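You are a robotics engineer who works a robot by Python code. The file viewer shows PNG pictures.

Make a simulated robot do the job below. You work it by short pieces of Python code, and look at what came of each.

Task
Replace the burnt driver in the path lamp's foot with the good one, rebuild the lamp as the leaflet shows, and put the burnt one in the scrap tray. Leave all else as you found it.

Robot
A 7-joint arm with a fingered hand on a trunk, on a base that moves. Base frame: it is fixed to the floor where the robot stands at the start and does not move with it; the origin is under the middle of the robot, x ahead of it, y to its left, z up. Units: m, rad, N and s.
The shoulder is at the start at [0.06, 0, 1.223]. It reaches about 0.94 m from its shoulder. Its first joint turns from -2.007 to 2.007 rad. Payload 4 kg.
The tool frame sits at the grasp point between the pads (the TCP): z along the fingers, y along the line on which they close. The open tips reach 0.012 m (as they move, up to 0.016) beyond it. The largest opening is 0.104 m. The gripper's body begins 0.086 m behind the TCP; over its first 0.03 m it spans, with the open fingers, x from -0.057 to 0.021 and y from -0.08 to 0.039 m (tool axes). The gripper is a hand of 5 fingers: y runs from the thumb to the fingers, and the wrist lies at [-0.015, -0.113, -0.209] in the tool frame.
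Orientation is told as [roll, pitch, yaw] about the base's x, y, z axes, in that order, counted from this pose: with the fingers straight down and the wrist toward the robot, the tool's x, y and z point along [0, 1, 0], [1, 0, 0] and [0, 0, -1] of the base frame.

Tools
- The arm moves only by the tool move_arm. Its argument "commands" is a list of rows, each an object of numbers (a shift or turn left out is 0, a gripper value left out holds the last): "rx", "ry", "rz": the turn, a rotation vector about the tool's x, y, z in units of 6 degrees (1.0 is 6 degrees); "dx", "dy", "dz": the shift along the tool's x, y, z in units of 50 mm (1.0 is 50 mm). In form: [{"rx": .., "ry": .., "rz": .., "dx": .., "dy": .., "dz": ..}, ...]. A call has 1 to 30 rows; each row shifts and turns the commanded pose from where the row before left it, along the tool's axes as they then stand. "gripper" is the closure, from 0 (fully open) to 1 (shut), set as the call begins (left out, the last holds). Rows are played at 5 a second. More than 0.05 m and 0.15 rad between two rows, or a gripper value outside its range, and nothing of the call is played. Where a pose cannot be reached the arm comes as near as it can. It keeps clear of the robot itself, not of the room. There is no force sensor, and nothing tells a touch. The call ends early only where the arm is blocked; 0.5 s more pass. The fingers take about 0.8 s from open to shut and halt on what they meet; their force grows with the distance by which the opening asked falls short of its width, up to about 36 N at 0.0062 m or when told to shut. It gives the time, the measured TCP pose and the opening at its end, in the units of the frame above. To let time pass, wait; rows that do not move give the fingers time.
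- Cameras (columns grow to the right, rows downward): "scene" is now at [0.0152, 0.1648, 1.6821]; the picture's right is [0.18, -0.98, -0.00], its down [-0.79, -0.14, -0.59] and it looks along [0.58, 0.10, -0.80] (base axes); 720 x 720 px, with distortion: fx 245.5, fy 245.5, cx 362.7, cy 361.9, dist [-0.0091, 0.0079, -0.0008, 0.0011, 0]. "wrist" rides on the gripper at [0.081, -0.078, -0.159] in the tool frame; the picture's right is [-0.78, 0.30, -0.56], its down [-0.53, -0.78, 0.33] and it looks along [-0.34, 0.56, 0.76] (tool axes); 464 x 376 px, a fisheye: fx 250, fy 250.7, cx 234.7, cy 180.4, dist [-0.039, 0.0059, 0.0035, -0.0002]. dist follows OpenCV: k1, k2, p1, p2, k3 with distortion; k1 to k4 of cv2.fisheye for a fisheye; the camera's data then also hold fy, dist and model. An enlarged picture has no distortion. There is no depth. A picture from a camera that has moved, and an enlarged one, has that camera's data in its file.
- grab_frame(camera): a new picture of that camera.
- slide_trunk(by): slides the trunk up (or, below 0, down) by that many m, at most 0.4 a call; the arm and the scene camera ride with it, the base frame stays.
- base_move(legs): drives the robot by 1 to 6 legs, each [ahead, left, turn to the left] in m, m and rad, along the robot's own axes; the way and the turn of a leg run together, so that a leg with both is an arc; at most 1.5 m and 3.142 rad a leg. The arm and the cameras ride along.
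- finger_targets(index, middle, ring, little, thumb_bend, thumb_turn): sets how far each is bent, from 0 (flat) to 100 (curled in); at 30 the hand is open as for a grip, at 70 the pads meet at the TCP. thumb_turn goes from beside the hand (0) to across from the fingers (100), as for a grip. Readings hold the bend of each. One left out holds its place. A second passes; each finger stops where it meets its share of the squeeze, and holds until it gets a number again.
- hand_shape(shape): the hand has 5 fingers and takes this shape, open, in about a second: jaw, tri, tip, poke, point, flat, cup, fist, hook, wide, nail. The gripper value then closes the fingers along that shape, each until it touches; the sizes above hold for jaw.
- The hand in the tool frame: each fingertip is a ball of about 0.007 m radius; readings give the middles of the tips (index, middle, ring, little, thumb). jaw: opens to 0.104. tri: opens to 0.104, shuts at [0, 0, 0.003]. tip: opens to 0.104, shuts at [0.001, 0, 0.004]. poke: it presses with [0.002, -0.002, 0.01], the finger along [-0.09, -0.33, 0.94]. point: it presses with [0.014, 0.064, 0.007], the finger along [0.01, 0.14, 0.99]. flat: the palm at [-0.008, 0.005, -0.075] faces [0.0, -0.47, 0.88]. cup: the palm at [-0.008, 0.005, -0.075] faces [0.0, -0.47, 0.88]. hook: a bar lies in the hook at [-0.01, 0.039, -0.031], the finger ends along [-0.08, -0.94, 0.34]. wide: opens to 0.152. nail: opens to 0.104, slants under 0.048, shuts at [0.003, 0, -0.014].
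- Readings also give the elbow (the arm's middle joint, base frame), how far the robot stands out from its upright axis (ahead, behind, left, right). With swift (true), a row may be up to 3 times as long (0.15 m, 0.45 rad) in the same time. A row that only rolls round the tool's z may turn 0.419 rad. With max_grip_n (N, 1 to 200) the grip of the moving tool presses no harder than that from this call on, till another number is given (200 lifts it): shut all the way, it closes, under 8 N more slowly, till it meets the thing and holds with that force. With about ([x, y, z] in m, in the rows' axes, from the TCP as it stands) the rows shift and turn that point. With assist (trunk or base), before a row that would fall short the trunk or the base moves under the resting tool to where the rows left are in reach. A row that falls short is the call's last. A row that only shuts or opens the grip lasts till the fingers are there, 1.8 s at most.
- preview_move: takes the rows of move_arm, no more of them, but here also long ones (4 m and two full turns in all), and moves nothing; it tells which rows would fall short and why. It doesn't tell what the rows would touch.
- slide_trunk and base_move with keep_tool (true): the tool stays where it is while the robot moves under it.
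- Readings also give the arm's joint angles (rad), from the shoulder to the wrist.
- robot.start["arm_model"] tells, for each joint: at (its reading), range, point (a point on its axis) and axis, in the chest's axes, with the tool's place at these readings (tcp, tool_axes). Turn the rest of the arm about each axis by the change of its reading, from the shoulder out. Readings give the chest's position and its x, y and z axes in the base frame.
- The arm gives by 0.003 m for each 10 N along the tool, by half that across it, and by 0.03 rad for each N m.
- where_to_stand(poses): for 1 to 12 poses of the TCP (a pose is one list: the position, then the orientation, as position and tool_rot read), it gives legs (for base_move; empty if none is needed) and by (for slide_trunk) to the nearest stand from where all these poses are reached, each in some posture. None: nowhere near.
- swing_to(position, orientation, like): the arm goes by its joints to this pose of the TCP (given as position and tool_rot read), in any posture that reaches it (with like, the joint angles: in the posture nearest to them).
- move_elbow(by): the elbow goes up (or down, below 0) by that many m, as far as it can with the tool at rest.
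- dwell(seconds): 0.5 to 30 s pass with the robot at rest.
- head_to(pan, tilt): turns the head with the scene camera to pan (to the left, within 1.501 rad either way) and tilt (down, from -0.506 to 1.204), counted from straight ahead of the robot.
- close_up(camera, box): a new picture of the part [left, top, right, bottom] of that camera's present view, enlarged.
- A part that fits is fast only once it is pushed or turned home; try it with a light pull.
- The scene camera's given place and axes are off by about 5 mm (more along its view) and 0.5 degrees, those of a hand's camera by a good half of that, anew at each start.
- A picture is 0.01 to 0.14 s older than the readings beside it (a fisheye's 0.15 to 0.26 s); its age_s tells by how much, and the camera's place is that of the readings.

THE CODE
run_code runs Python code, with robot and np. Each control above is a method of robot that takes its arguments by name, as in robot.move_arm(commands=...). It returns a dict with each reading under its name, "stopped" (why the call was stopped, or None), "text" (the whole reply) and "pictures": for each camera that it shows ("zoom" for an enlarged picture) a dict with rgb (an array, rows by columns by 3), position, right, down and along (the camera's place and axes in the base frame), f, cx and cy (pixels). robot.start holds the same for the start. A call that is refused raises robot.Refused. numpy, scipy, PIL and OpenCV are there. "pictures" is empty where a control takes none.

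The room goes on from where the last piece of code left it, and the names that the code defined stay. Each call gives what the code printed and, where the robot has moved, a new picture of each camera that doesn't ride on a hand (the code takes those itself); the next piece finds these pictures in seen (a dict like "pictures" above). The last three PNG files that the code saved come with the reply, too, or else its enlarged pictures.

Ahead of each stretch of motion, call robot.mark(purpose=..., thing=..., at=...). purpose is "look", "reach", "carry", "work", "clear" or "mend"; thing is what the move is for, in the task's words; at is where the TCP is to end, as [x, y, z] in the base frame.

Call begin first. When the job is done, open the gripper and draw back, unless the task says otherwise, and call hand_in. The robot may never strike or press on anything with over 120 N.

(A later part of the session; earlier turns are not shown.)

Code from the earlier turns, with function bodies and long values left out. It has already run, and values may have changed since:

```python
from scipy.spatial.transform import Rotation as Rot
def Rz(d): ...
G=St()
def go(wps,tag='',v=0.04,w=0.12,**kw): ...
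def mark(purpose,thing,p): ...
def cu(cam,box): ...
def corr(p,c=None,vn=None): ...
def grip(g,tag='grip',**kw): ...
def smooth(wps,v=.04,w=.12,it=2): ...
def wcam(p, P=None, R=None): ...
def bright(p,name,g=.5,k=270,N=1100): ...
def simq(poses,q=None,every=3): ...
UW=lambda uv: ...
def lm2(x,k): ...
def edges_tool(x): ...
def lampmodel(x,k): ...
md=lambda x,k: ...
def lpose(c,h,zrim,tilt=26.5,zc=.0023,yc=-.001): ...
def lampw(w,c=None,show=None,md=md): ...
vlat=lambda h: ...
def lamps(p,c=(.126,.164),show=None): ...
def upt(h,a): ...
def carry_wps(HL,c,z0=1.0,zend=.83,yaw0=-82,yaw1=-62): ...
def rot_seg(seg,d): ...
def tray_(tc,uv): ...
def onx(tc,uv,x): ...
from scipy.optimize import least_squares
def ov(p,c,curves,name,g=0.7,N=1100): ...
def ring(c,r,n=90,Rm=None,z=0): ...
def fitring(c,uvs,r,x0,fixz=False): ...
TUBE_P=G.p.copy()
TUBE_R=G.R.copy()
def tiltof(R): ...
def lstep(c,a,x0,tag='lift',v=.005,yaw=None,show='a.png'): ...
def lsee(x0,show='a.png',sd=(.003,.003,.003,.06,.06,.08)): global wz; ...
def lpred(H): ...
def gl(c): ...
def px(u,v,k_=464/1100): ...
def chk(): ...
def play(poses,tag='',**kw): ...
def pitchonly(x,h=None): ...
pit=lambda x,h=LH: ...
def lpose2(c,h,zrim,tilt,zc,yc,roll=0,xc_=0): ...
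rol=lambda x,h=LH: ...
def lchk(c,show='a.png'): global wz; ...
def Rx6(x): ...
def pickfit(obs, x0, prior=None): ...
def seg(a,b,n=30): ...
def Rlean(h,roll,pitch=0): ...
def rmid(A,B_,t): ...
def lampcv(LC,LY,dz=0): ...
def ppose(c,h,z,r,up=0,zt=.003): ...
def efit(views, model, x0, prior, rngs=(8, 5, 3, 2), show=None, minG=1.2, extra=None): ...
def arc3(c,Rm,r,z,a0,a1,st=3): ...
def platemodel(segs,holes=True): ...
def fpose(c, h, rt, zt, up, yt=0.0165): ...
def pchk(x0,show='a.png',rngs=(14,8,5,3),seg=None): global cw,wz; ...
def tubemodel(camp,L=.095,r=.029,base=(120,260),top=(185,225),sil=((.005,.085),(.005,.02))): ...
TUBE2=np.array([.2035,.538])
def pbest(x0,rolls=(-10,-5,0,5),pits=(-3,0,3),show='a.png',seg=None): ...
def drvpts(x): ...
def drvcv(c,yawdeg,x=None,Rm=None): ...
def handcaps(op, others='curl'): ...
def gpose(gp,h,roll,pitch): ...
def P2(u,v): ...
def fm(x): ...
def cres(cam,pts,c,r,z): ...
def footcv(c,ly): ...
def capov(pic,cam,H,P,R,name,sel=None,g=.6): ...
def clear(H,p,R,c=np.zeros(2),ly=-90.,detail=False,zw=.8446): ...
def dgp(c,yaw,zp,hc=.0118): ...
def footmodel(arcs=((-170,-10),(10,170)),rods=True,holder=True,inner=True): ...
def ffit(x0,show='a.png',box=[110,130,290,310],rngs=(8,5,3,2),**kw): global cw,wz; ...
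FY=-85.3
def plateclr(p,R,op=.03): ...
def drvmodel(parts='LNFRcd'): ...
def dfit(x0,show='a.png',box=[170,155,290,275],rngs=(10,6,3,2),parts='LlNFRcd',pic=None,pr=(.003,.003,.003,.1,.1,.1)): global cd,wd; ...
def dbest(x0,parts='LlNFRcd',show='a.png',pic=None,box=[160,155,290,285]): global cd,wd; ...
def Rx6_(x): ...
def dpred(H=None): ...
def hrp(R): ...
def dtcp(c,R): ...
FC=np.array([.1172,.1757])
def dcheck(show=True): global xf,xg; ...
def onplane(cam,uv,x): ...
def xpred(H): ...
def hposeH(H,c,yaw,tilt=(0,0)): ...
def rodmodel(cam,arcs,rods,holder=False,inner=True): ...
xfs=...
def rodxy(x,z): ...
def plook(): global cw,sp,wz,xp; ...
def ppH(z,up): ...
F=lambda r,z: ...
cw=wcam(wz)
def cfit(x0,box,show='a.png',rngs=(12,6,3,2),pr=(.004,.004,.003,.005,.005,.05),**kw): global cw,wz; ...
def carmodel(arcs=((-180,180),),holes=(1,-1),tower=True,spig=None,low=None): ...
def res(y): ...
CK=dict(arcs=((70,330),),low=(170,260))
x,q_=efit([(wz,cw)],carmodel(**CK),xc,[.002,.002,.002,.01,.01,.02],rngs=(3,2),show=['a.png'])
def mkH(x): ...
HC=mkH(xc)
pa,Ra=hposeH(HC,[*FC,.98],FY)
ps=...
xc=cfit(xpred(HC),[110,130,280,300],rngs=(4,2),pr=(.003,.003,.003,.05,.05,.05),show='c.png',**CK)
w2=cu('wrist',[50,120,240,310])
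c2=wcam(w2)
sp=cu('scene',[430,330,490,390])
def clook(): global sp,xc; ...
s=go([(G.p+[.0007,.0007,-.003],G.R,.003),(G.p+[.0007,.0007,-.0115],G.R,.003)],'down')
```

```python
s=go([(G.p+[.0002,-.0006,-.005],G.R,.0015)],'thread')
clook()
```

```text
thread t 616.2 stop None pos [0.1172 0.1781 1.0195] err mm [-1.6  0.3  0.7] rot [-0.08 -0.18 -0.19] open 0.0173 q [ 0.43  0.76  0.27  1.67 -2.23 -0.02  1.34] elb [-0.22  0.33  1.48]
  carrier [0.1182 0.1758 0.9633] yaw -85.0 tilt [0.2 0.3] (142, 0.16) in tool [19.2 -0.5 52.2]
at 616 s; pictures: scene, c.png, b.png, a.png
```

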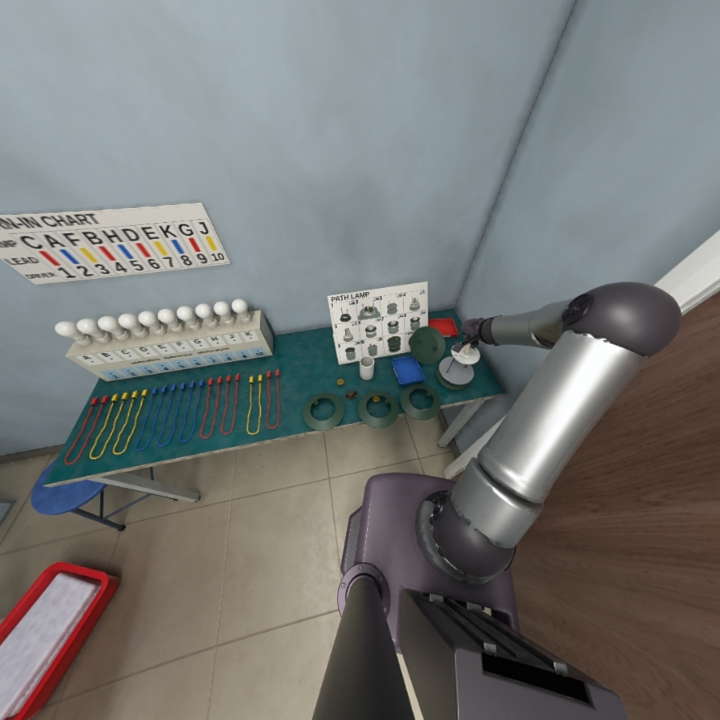

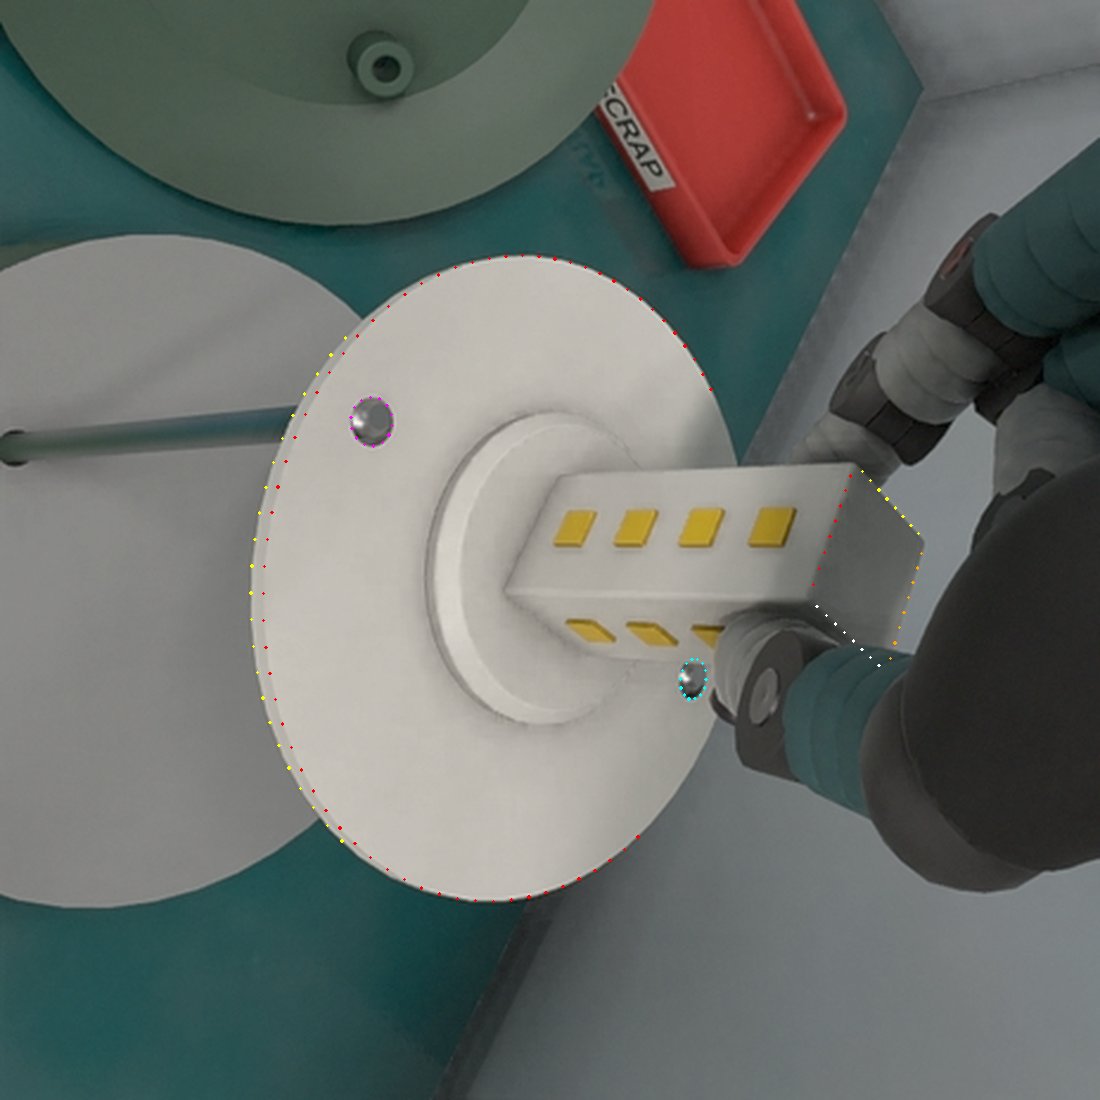

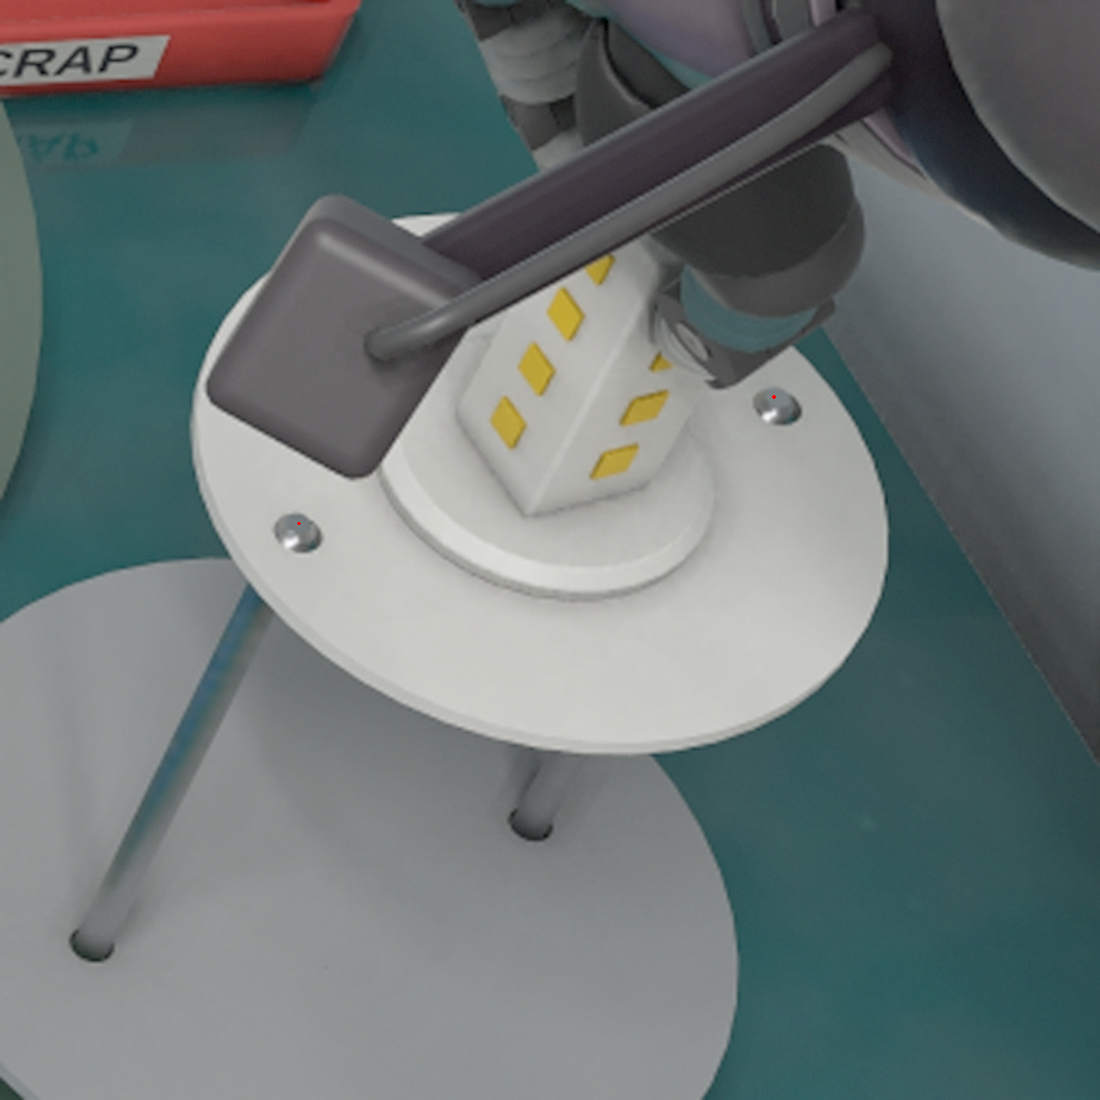

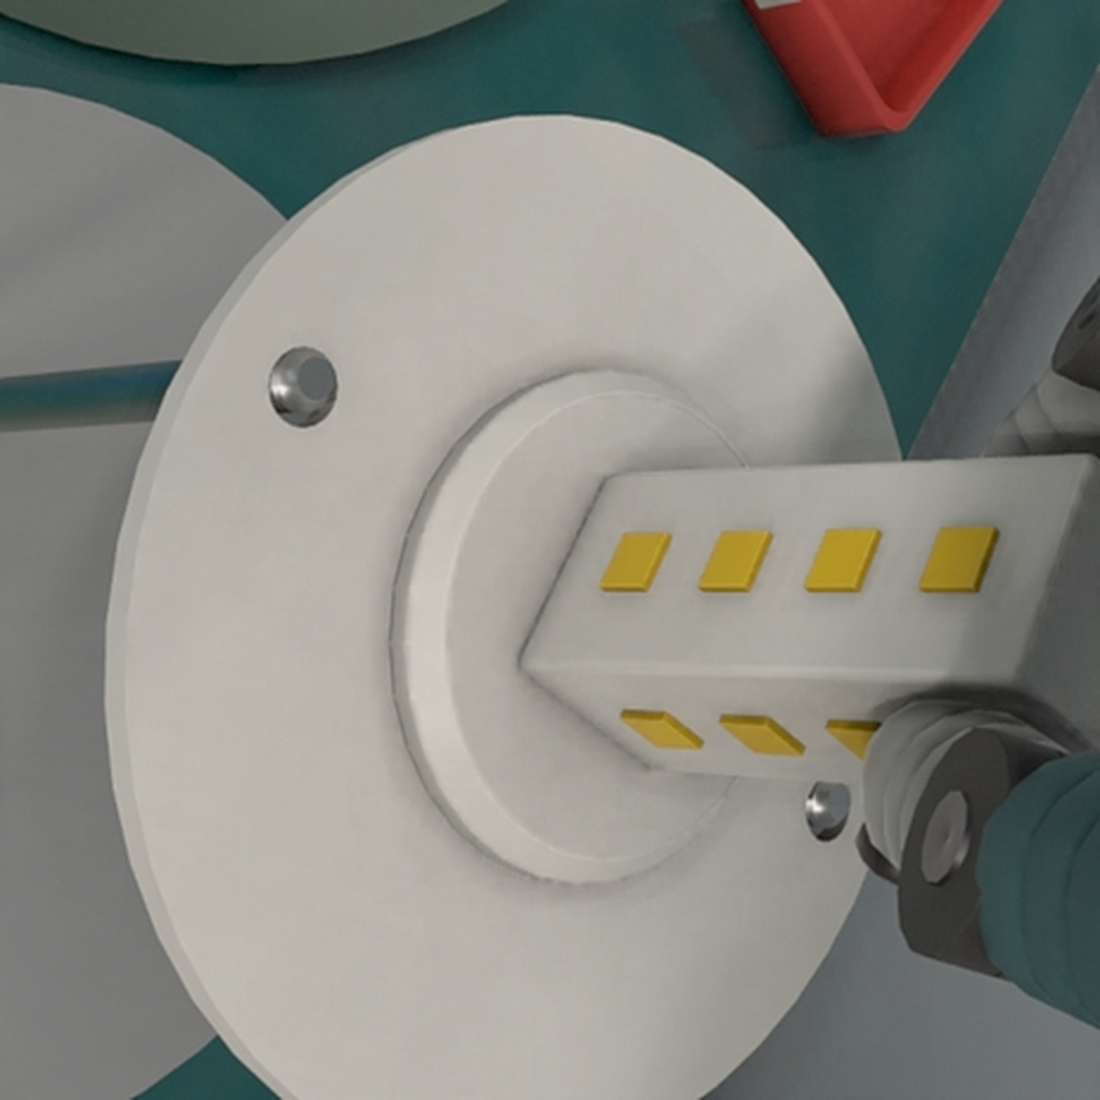

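```python
p1=G.p+[.0006,.0002,0]; dz=xc[2]-.858
print(clear(handcaps(.018),p1-[0,0,dz+.007],G.R,xc[:2],FY,True,.8465))
s=go([(p1-[0,0,.008],G.R,.003),(p1-[0,0,dz],G.R,.008)],'slide')
xc=cfit(xpred(HC),[110,130,280,300],rngs=(5,3,2),pr=(.003,.003,.003,.05,.05,.05),show='a.png',holes=(),**CK)
sp=cu('scene',[430,345,480,395]); cs=corr(sp); ov(sp,cs,[np.array(rodxy(xfs,.9635))],'b.png',g=.6)
```

```text
{'rodR': (14.2, 'l2'), 'rodL': (8.0, 'palm'), 'wall': (58.7, 'itip')}
slide t 619.8 stop None pos [0.119  0.1783 0.9158] err mm [-0.4  0.3  2.2] rot [-0.09 -0.07 -0.19] open 0.0172 q [ 0.62  1.08  0.55  1.61 -2.48  0.22  1.33] elb [-0.22  0.24  1.39]
  carrier [0.1187 0.1759 0.858 ] yaw -84.9 tilt [0.1 0.4] (115, 0.15) in tool [19.1 -0.6 52.1]
at 620 s; pictures: scene, a.png, b.png
```

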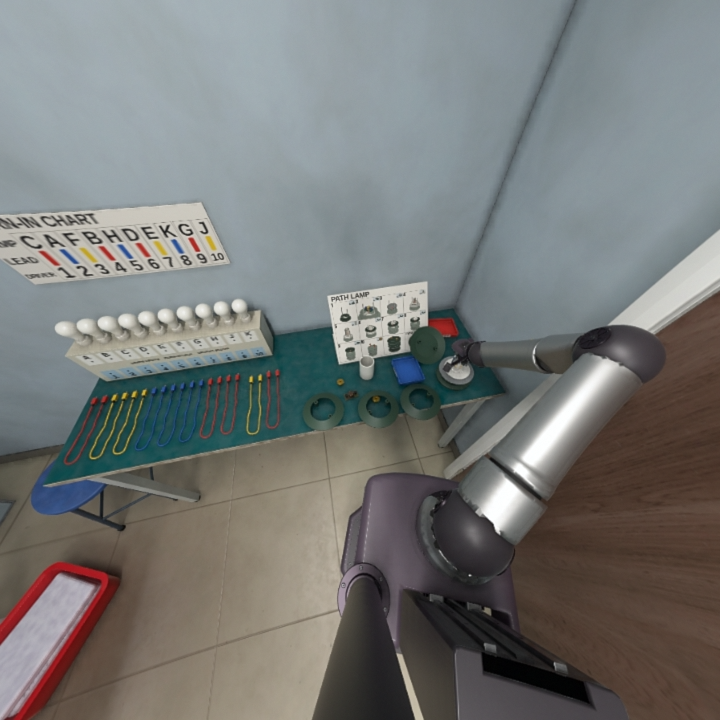

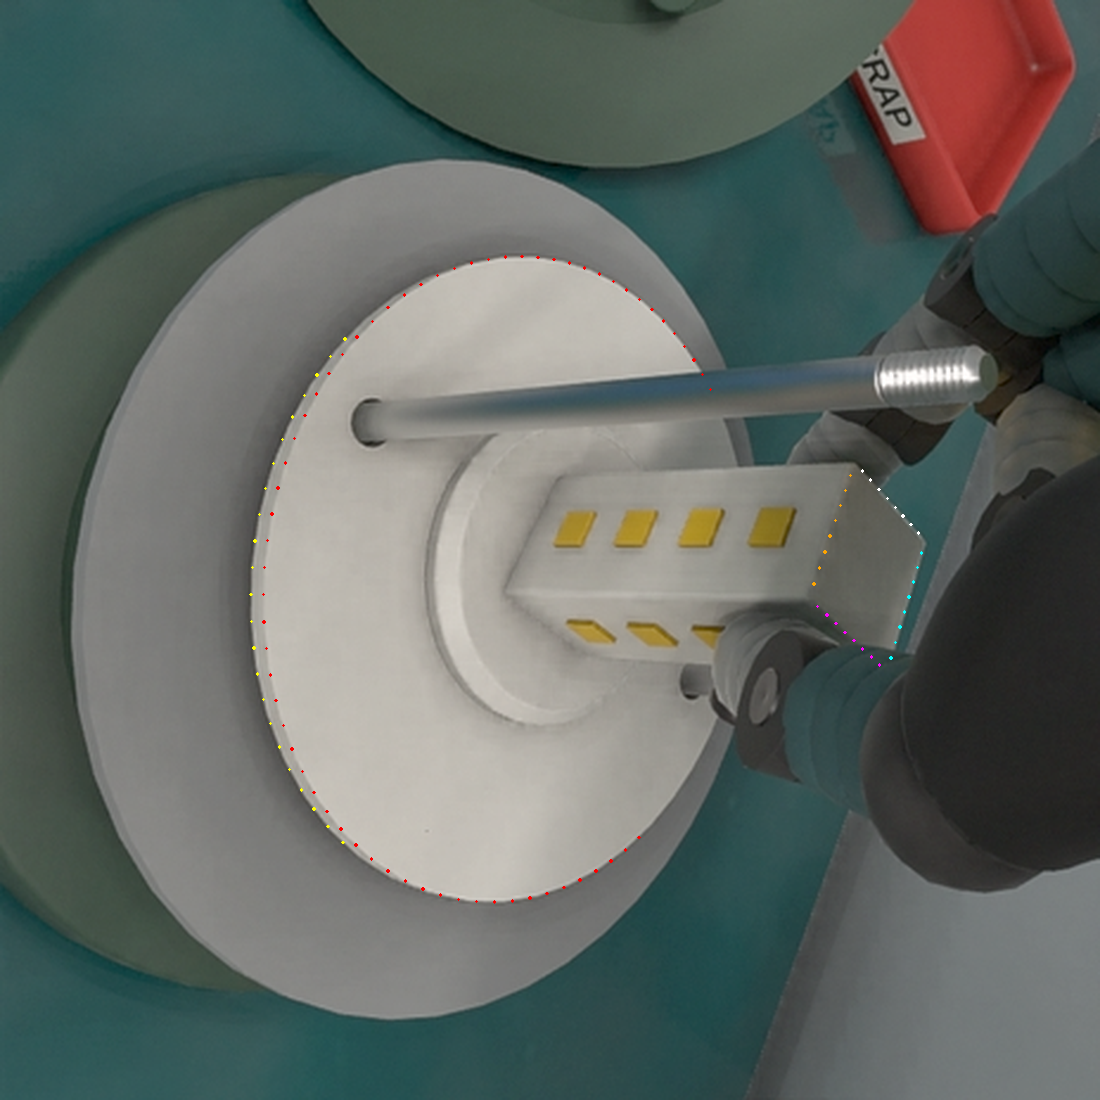

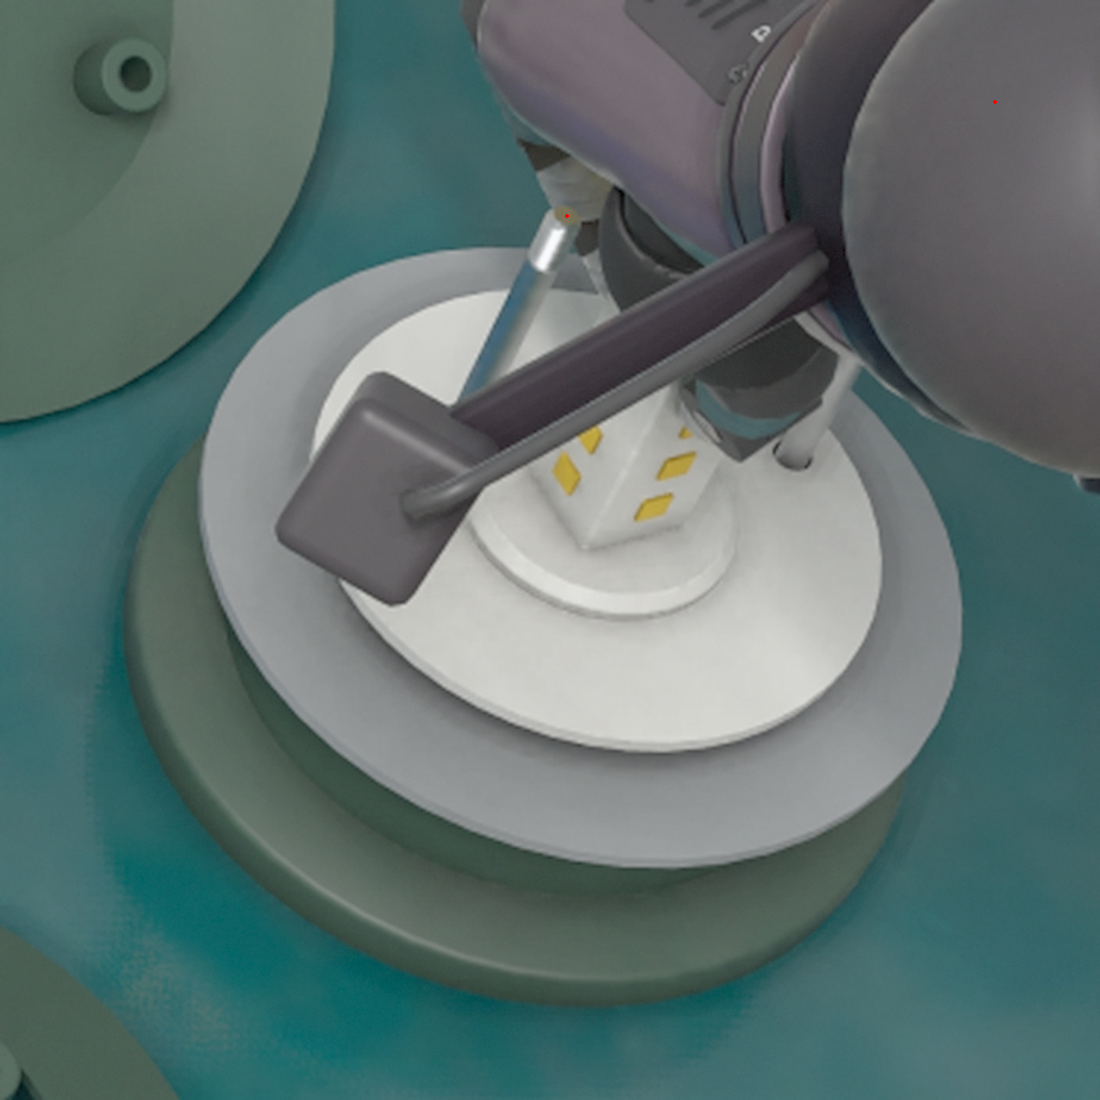

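```python
o=least_squares(lambda z:cres(cw,[px(*p) for p in[(445,160),(560,181),(300,198),(420,1018),(560,975),(640,880),(83,600),(120,420),(160,880)]],xc[:2],.07,z[0]),[.85]); print(o.x,np.round(o.fun,1))
gap=xc[2]-.003-o.x[0]; print('gap',gap)
s=go([(G.p-[0,0,min(gap,.009)+.0008],G.R,.003)],'seat')
xc=cfit(xpred(HC),[110,130,280,300],rngs=(5,3,2),pr=(.003,.003,.003,.05,.05,.05),show='a.png',holes=(),**CK)
sp=cu('scene',[430,345,480,395]); cs=corr(sp); ov(sp,cs,[np.array(rodxy(xfs,.9635))],'b.png',g=.6)
```

```text
[0.8462] [ 0.   1.6  0.8  0.8  3.3 -3.7 -0.2  0.  -0.8]
gap 0.008880549606869015
seat t 621.1 stop None pos [0.1185 0.1782 0.9085] err mm [-0.9  0.2  4.6] rot [-0.08 -0.18 -0.19] open 0.0173 q [ 0.63  1.11  0.56  1.6  -2.5   0.24  1.32] elb [-0.22  0.24  1.38]
  carrier [0.1188 0.1758 0.8491] yaw -84.7 tilt [0.2 0.3] (119, 0.18) in tool [18.7 -0.6 51.5]
at 621 s; pictures: scene, a.png, b.png
```

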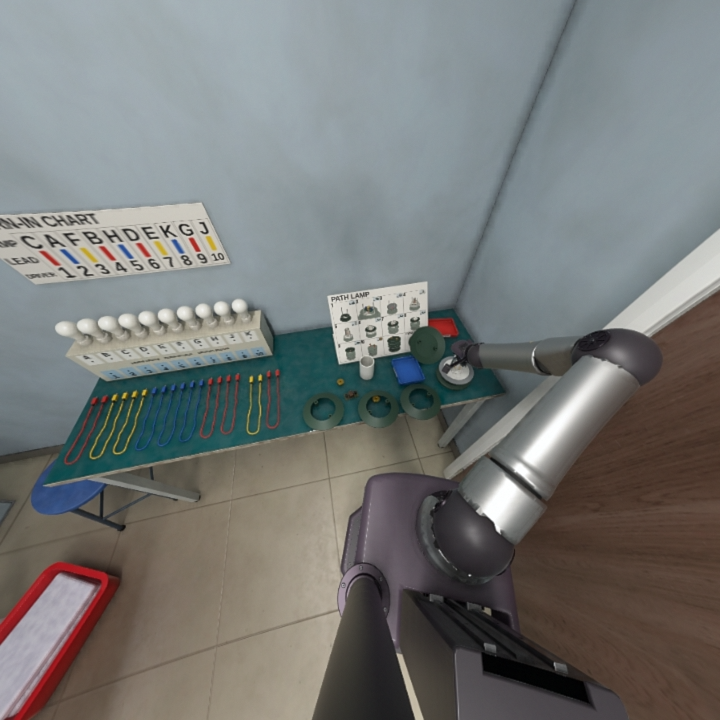

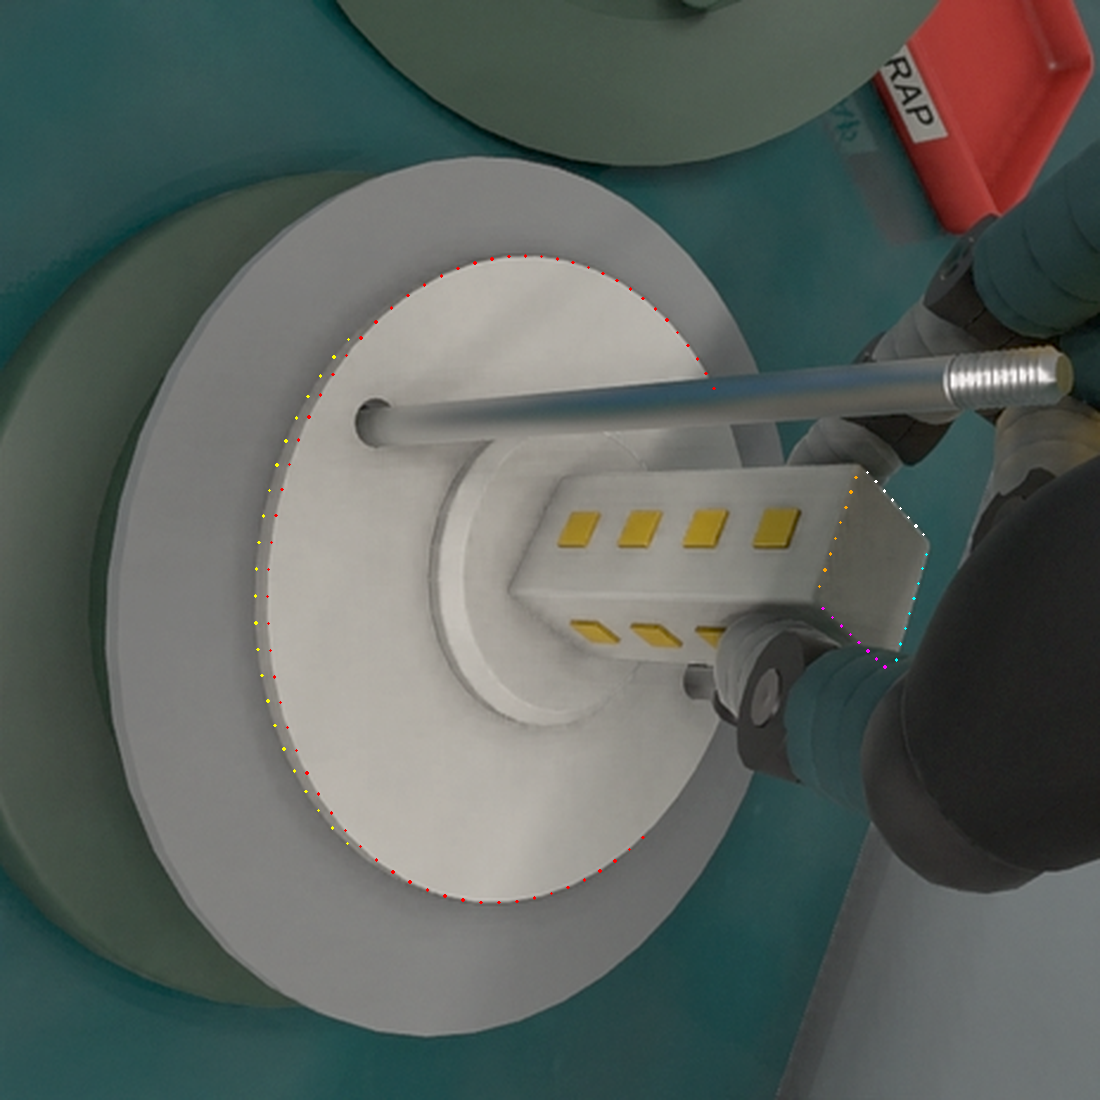

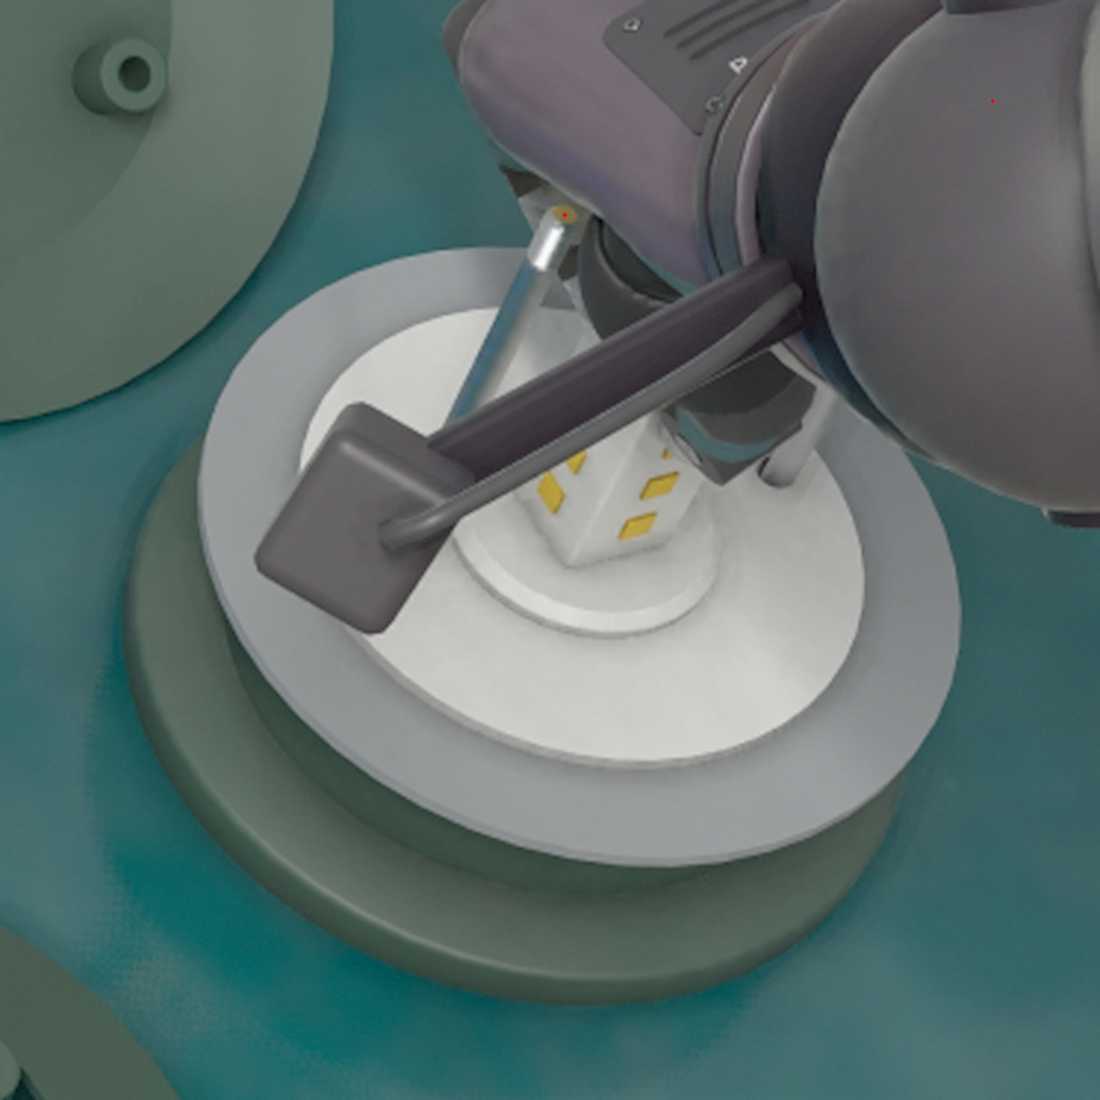

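```python
print(TUBE_P,TUBE2,hrp(TUBE_R))
mark('clear','LED carrier',G.p+[0,0,.1])
s=go([(G.p+[0,0,.003],G.R)],'ease',gripper=.62)
s=grip(.62)
p0=G.p.copy()
ps=smooth([(p0+[0,0,.02],G.R,.012),(np.r_[p0[:2],1.0],G.R,.03),(np.array([.14,.32,1.01]),rmid(G.R,TUBE_R,.5)),(np.r_[TUBE_P[:2]-[.005,.02],.97],TUBE_R),(np.r_[TUBE_P[:2],.93],TUBE_R,.025)],v=.045,it=1)
print(min(clear(handcaps(.04),p_,R_,FC,FY,False,.8465) for p_,R_ in ps)); q_=simq(ps,every=4)
```

```text
[0.21  0.54  0.885] [0.2035 0.538 ] [0. 0. 0.]
ease t 622.0 stop None pos [0.1178 0.1804 0.9063] err mm [-1.6  2.4 -0.6] rot [ 0.13  0.01 -0.14] open 0.0372 q [ 0.64  1.11  0.56  1.61 -2.5   0.24  1.32] elb [-0.22  0.24  1.38]
grip t 622.9 stop None pos [0.1177 0.1803 0.9065] err mm [-1.7  2.4 -0.4] rot [ 0.13  0.01 -0.14] open 0.0401 q [ 0.64  1.11  0.56  1.61 -2.5   0.24  1.32] elb [-0.22  0.24  1.38]
   tips [[0.0002, 0.0267, 0.004], [-0.0093, -0.0041, -0.0479], [-0.0252, -0.007, -0.056], [-0.0373, -0.009, -0.0609], [-0.0006, -0.0278, 0.0034]] [54.0, 93.0, 95.0, 97.0, 55.0, 100.0]
0.015350519581731554
0 [0.119 0.178 0.914] [ 0.62  1.09  0.55  1.6  -2.48  0.22  1.32] 0.0 elb [-0.22  0.24  1.39] wr [0.   0.23 1.11]
4 [0.123 0.201 0.997] [ 0.44  0.81  0.34  1.68 -2.28  0.05  1.38] 0.0 elb [-0.21  0.32  1.46] wr [0.01 0.25 1.2 ]
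8 [0.155 0.367 1.001] [ 0.02  0.72  0.14  1.76 -2.04 -0.01  1.64] 0.0 elb [-0.17  0.42  1.48] wr [0.04 0.38 1.21]
12 [0.204 0.518 0.961] [-0.36  0.87  0.02  1.63 -1.86  0.01  1.84] 0.0 elb [-0.12  0.5   1.45] wr [0.09 0.5  1.17]
14 [0.21 0.54 0.93] [-0.3   0.95  0.16  1.59 -1.96  0.13  1.89] 0.0 elb [-0.1   0.48  1.43] wr [0.1  0.52 1.14]
at 623 s; pictures: scene
```

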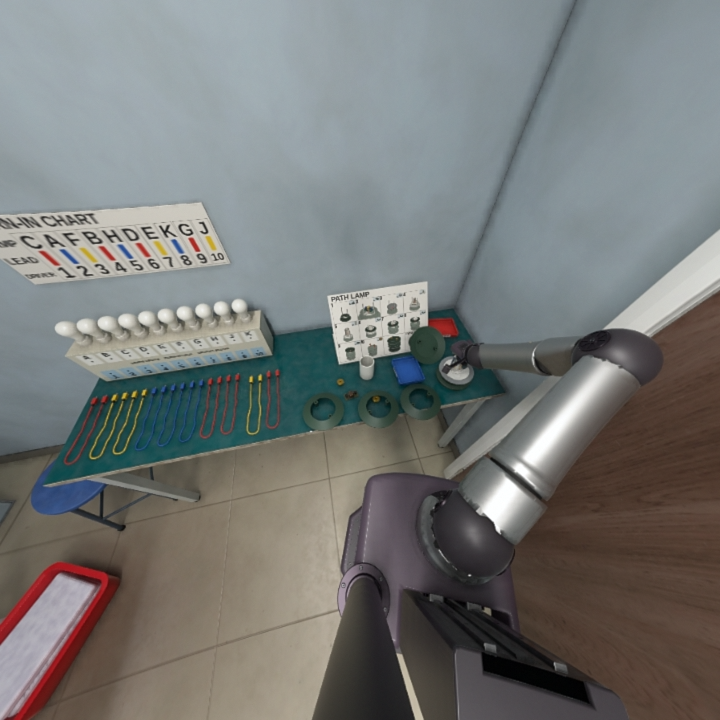

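```python
ps=smooth([(p0+[0,0,.02],G.R,.012),(np.r_[p0[:2],1.0],G.R,.03),(np.array([.14,.32,1.01]),rmid(G.R,TUBE_R,.5)),(np.r_[TUBE2-[.005,.02],.965],TUBE_R),(np.r_[TUBE2,.92],TUBE_R,.025)],v=.045,it=1)
s=play(ps[:4],'rise')
car_s=cu('scene',[430,345,480,395]); bright(car_s,'b.png',g=.6)
mark('reach','tube',[*TUBE2,.885])
s=play(ps[4:],'to tube',gripper=.22)
wz=cu('wrist',[110,130,300,320]); cw=wcam(wz)
ov(wz,cw,[ring([*TUBE2,.8945],.029),ring([*TUBE2,.801],.029)],'a.png',g=.6)
```

```text
rise t 624.4 stop None pos [0.1203 0.1831 0.9789] err mm [ 0.3  0.8 -0.2] rot [ 0.13  0.01 -0.14] open 0.0401 q [ 0.53  0.88  0.42  1.66 -2.29  0.1   1.3 ] elb [-0.22  0.29  1.44]
to tube t 627.2 stop None pos [0.206  0.5409 0.9195] err mm [ 2.5  2.9 -0.5] rot [ 0.11  0.17 -0.01] open 0.0801 q [-0.2   0.99  0.31  1.6  -1.99  0.21  1.84] elb [-0.1   0.45  1.42]
at 627 s; pictures: scene, b.png, a.png
```

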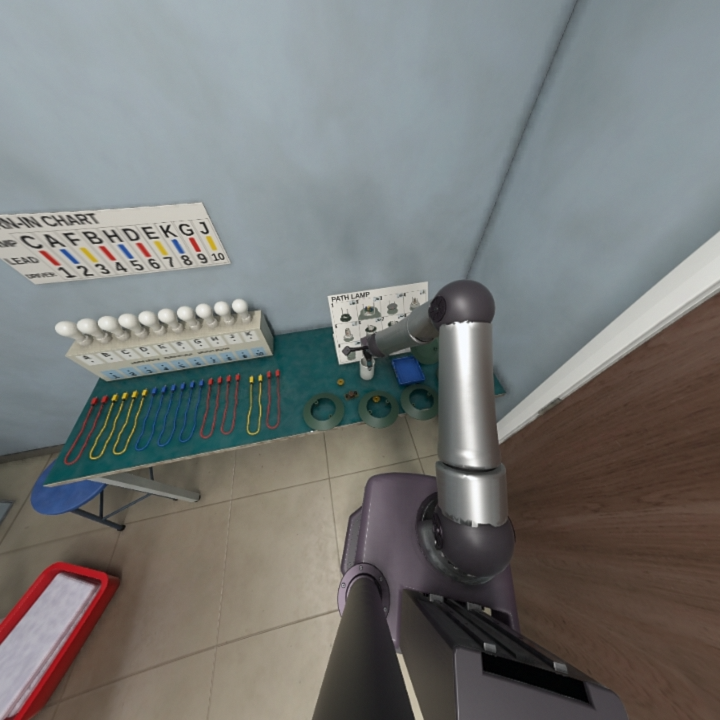

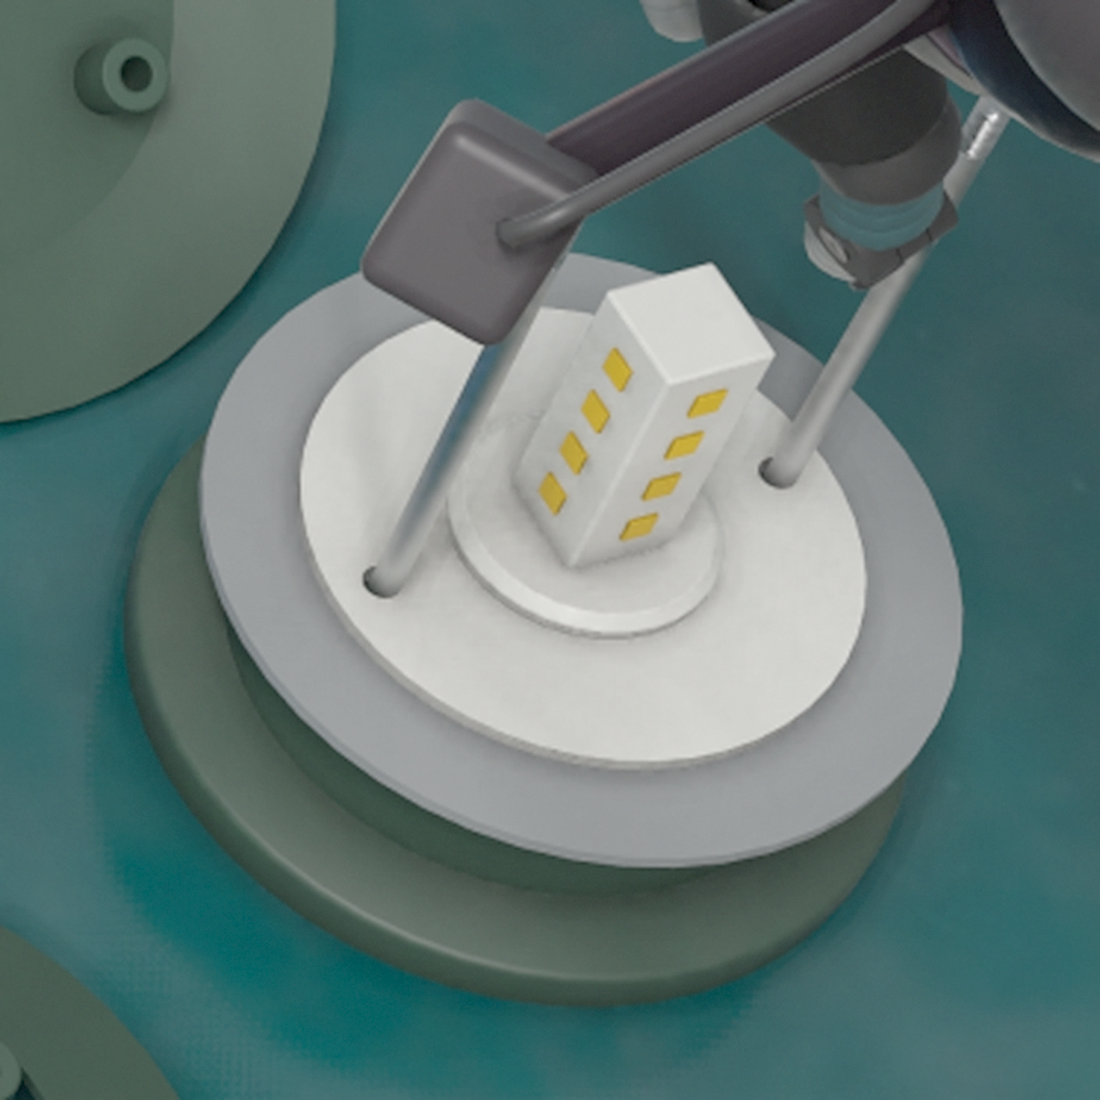

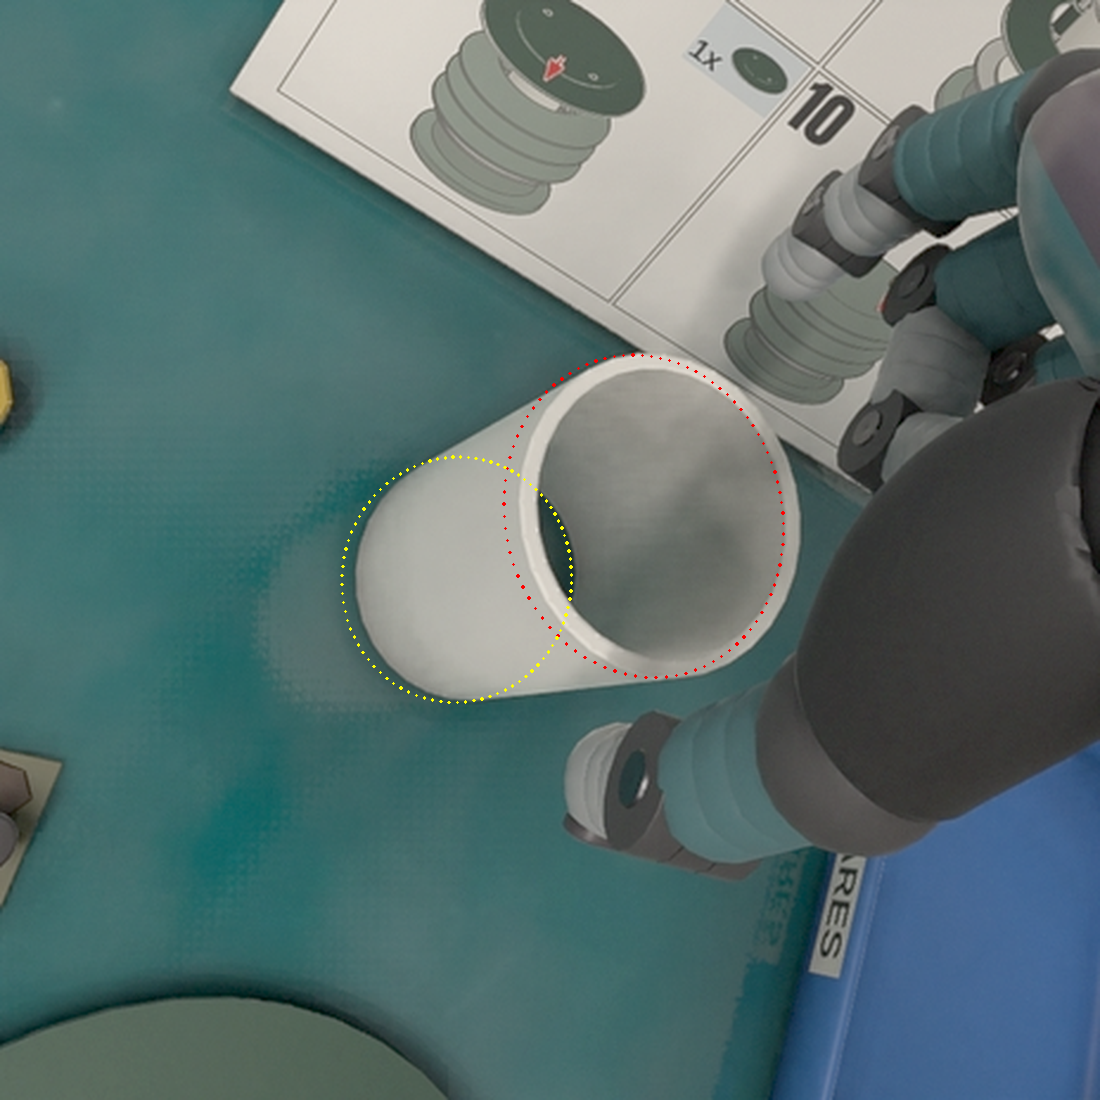

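```python
TR,TRI,TL=.029,.0258,.094
def tubemd(camp,outer=((-180,180),),inner=((-180,180),),base=True,sil=(.002,.085)):
    def md(x,i):
        R=Rot.from_rotvec([x[3],x[4],0]).as_matrix(); f=lambda r,a,z:x[:3]+R@np.array([r*np.cos(a),r*np.sin(a),z]); o=[]
        d=R.T@(camp-x[:3]); a=np.arctan2(d[1],d[0]); b=np.arccos(TR/np.linalg.norm(d[:2]))
        for a0,a1 in outer: o.append(np.array([f(TR,a+t,0) for t in np.radians(np.arange(a0,a1,6.))]))
        for a0,a1 in inner: o.append(np.array([f(TRI,a+t,0) for t in np.radians(np.arange(a0,a1,6.))]))
        if base: o.append(np.array([f(TR,a+t,-TL) for t in np.linspace(-b*.9,b*.9,24)]))
        for sg in(1,-1): o.append(seg(f(TR,a+sg*b,-TL+sil[0]),f(TR,a+sg*b,-TL+sil[1]),16))
        return o
    return md
def tfit(x0,box=[110,130,300,320],show='a.png',rngs=(8,4,2),pr=(.004,.004,.003,.01,.01),pic=None,**kw):
    global wz,cw
    wz=pic or cu('wrist',box); cw=wcam(wz)
    x,q_=efit([(wz,cw)],tubemd(np.array(cw['position']),**kw),x0,list(pr),rngs=rngs,show=[show])
    b=x[:3]-Rot.from_rotvec([x[3],x[4],0]).as_matrix()[:,2]*TL
    print('  tube top',np.round(x[:3],4),'base',np.round(b,4),'tilt',np.round(np.degrees(x[3:5]),1),q_,'in tool',np.round((x[:3]-G.p)@G.R*1e3,1)); return x
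xt=tfit(np.r_[.2025,.5345,.8955,0,0],pic=wz,rngs=(5,3,2))
s=go([(np.r_[xt[:2],.905],G.R,.012),(np.r_[xt[:2],xt[2]-.0115],G.R,.01)],'down')
xt=tfit(xt,show='b.png',rngs=(5,3,2),outer=((-100,60),),inner=((-100,60),))
```

```text
tube top [0.2038 0.5364 0.8976] base [0.2048 0.5361 0.8036] tilt [-0.2 -0.6] (175, 0.2) in tool [-1.6  0.3 22.4]
down t 629.6 stop None pos [0.2032 0.5375 0.8858] err mm [-0.6  1.1 -0.3] rot [ 0.11  0.17 -0.01] open 0.0801 q [-0.12  1.09  0.4   1.58 -2.15  0.29  1.9 ] elb [-0.09  0.42  1.39]
  tube top [0.2055 0.5372 0.8983] base [0.2067 0.5366 0.8044] tilt [-0.4 -0.7] (110, 0.1) in tool [  0.8   1.7 -12.2]
at 630 s; pictures: scene, a.png, b.png
```

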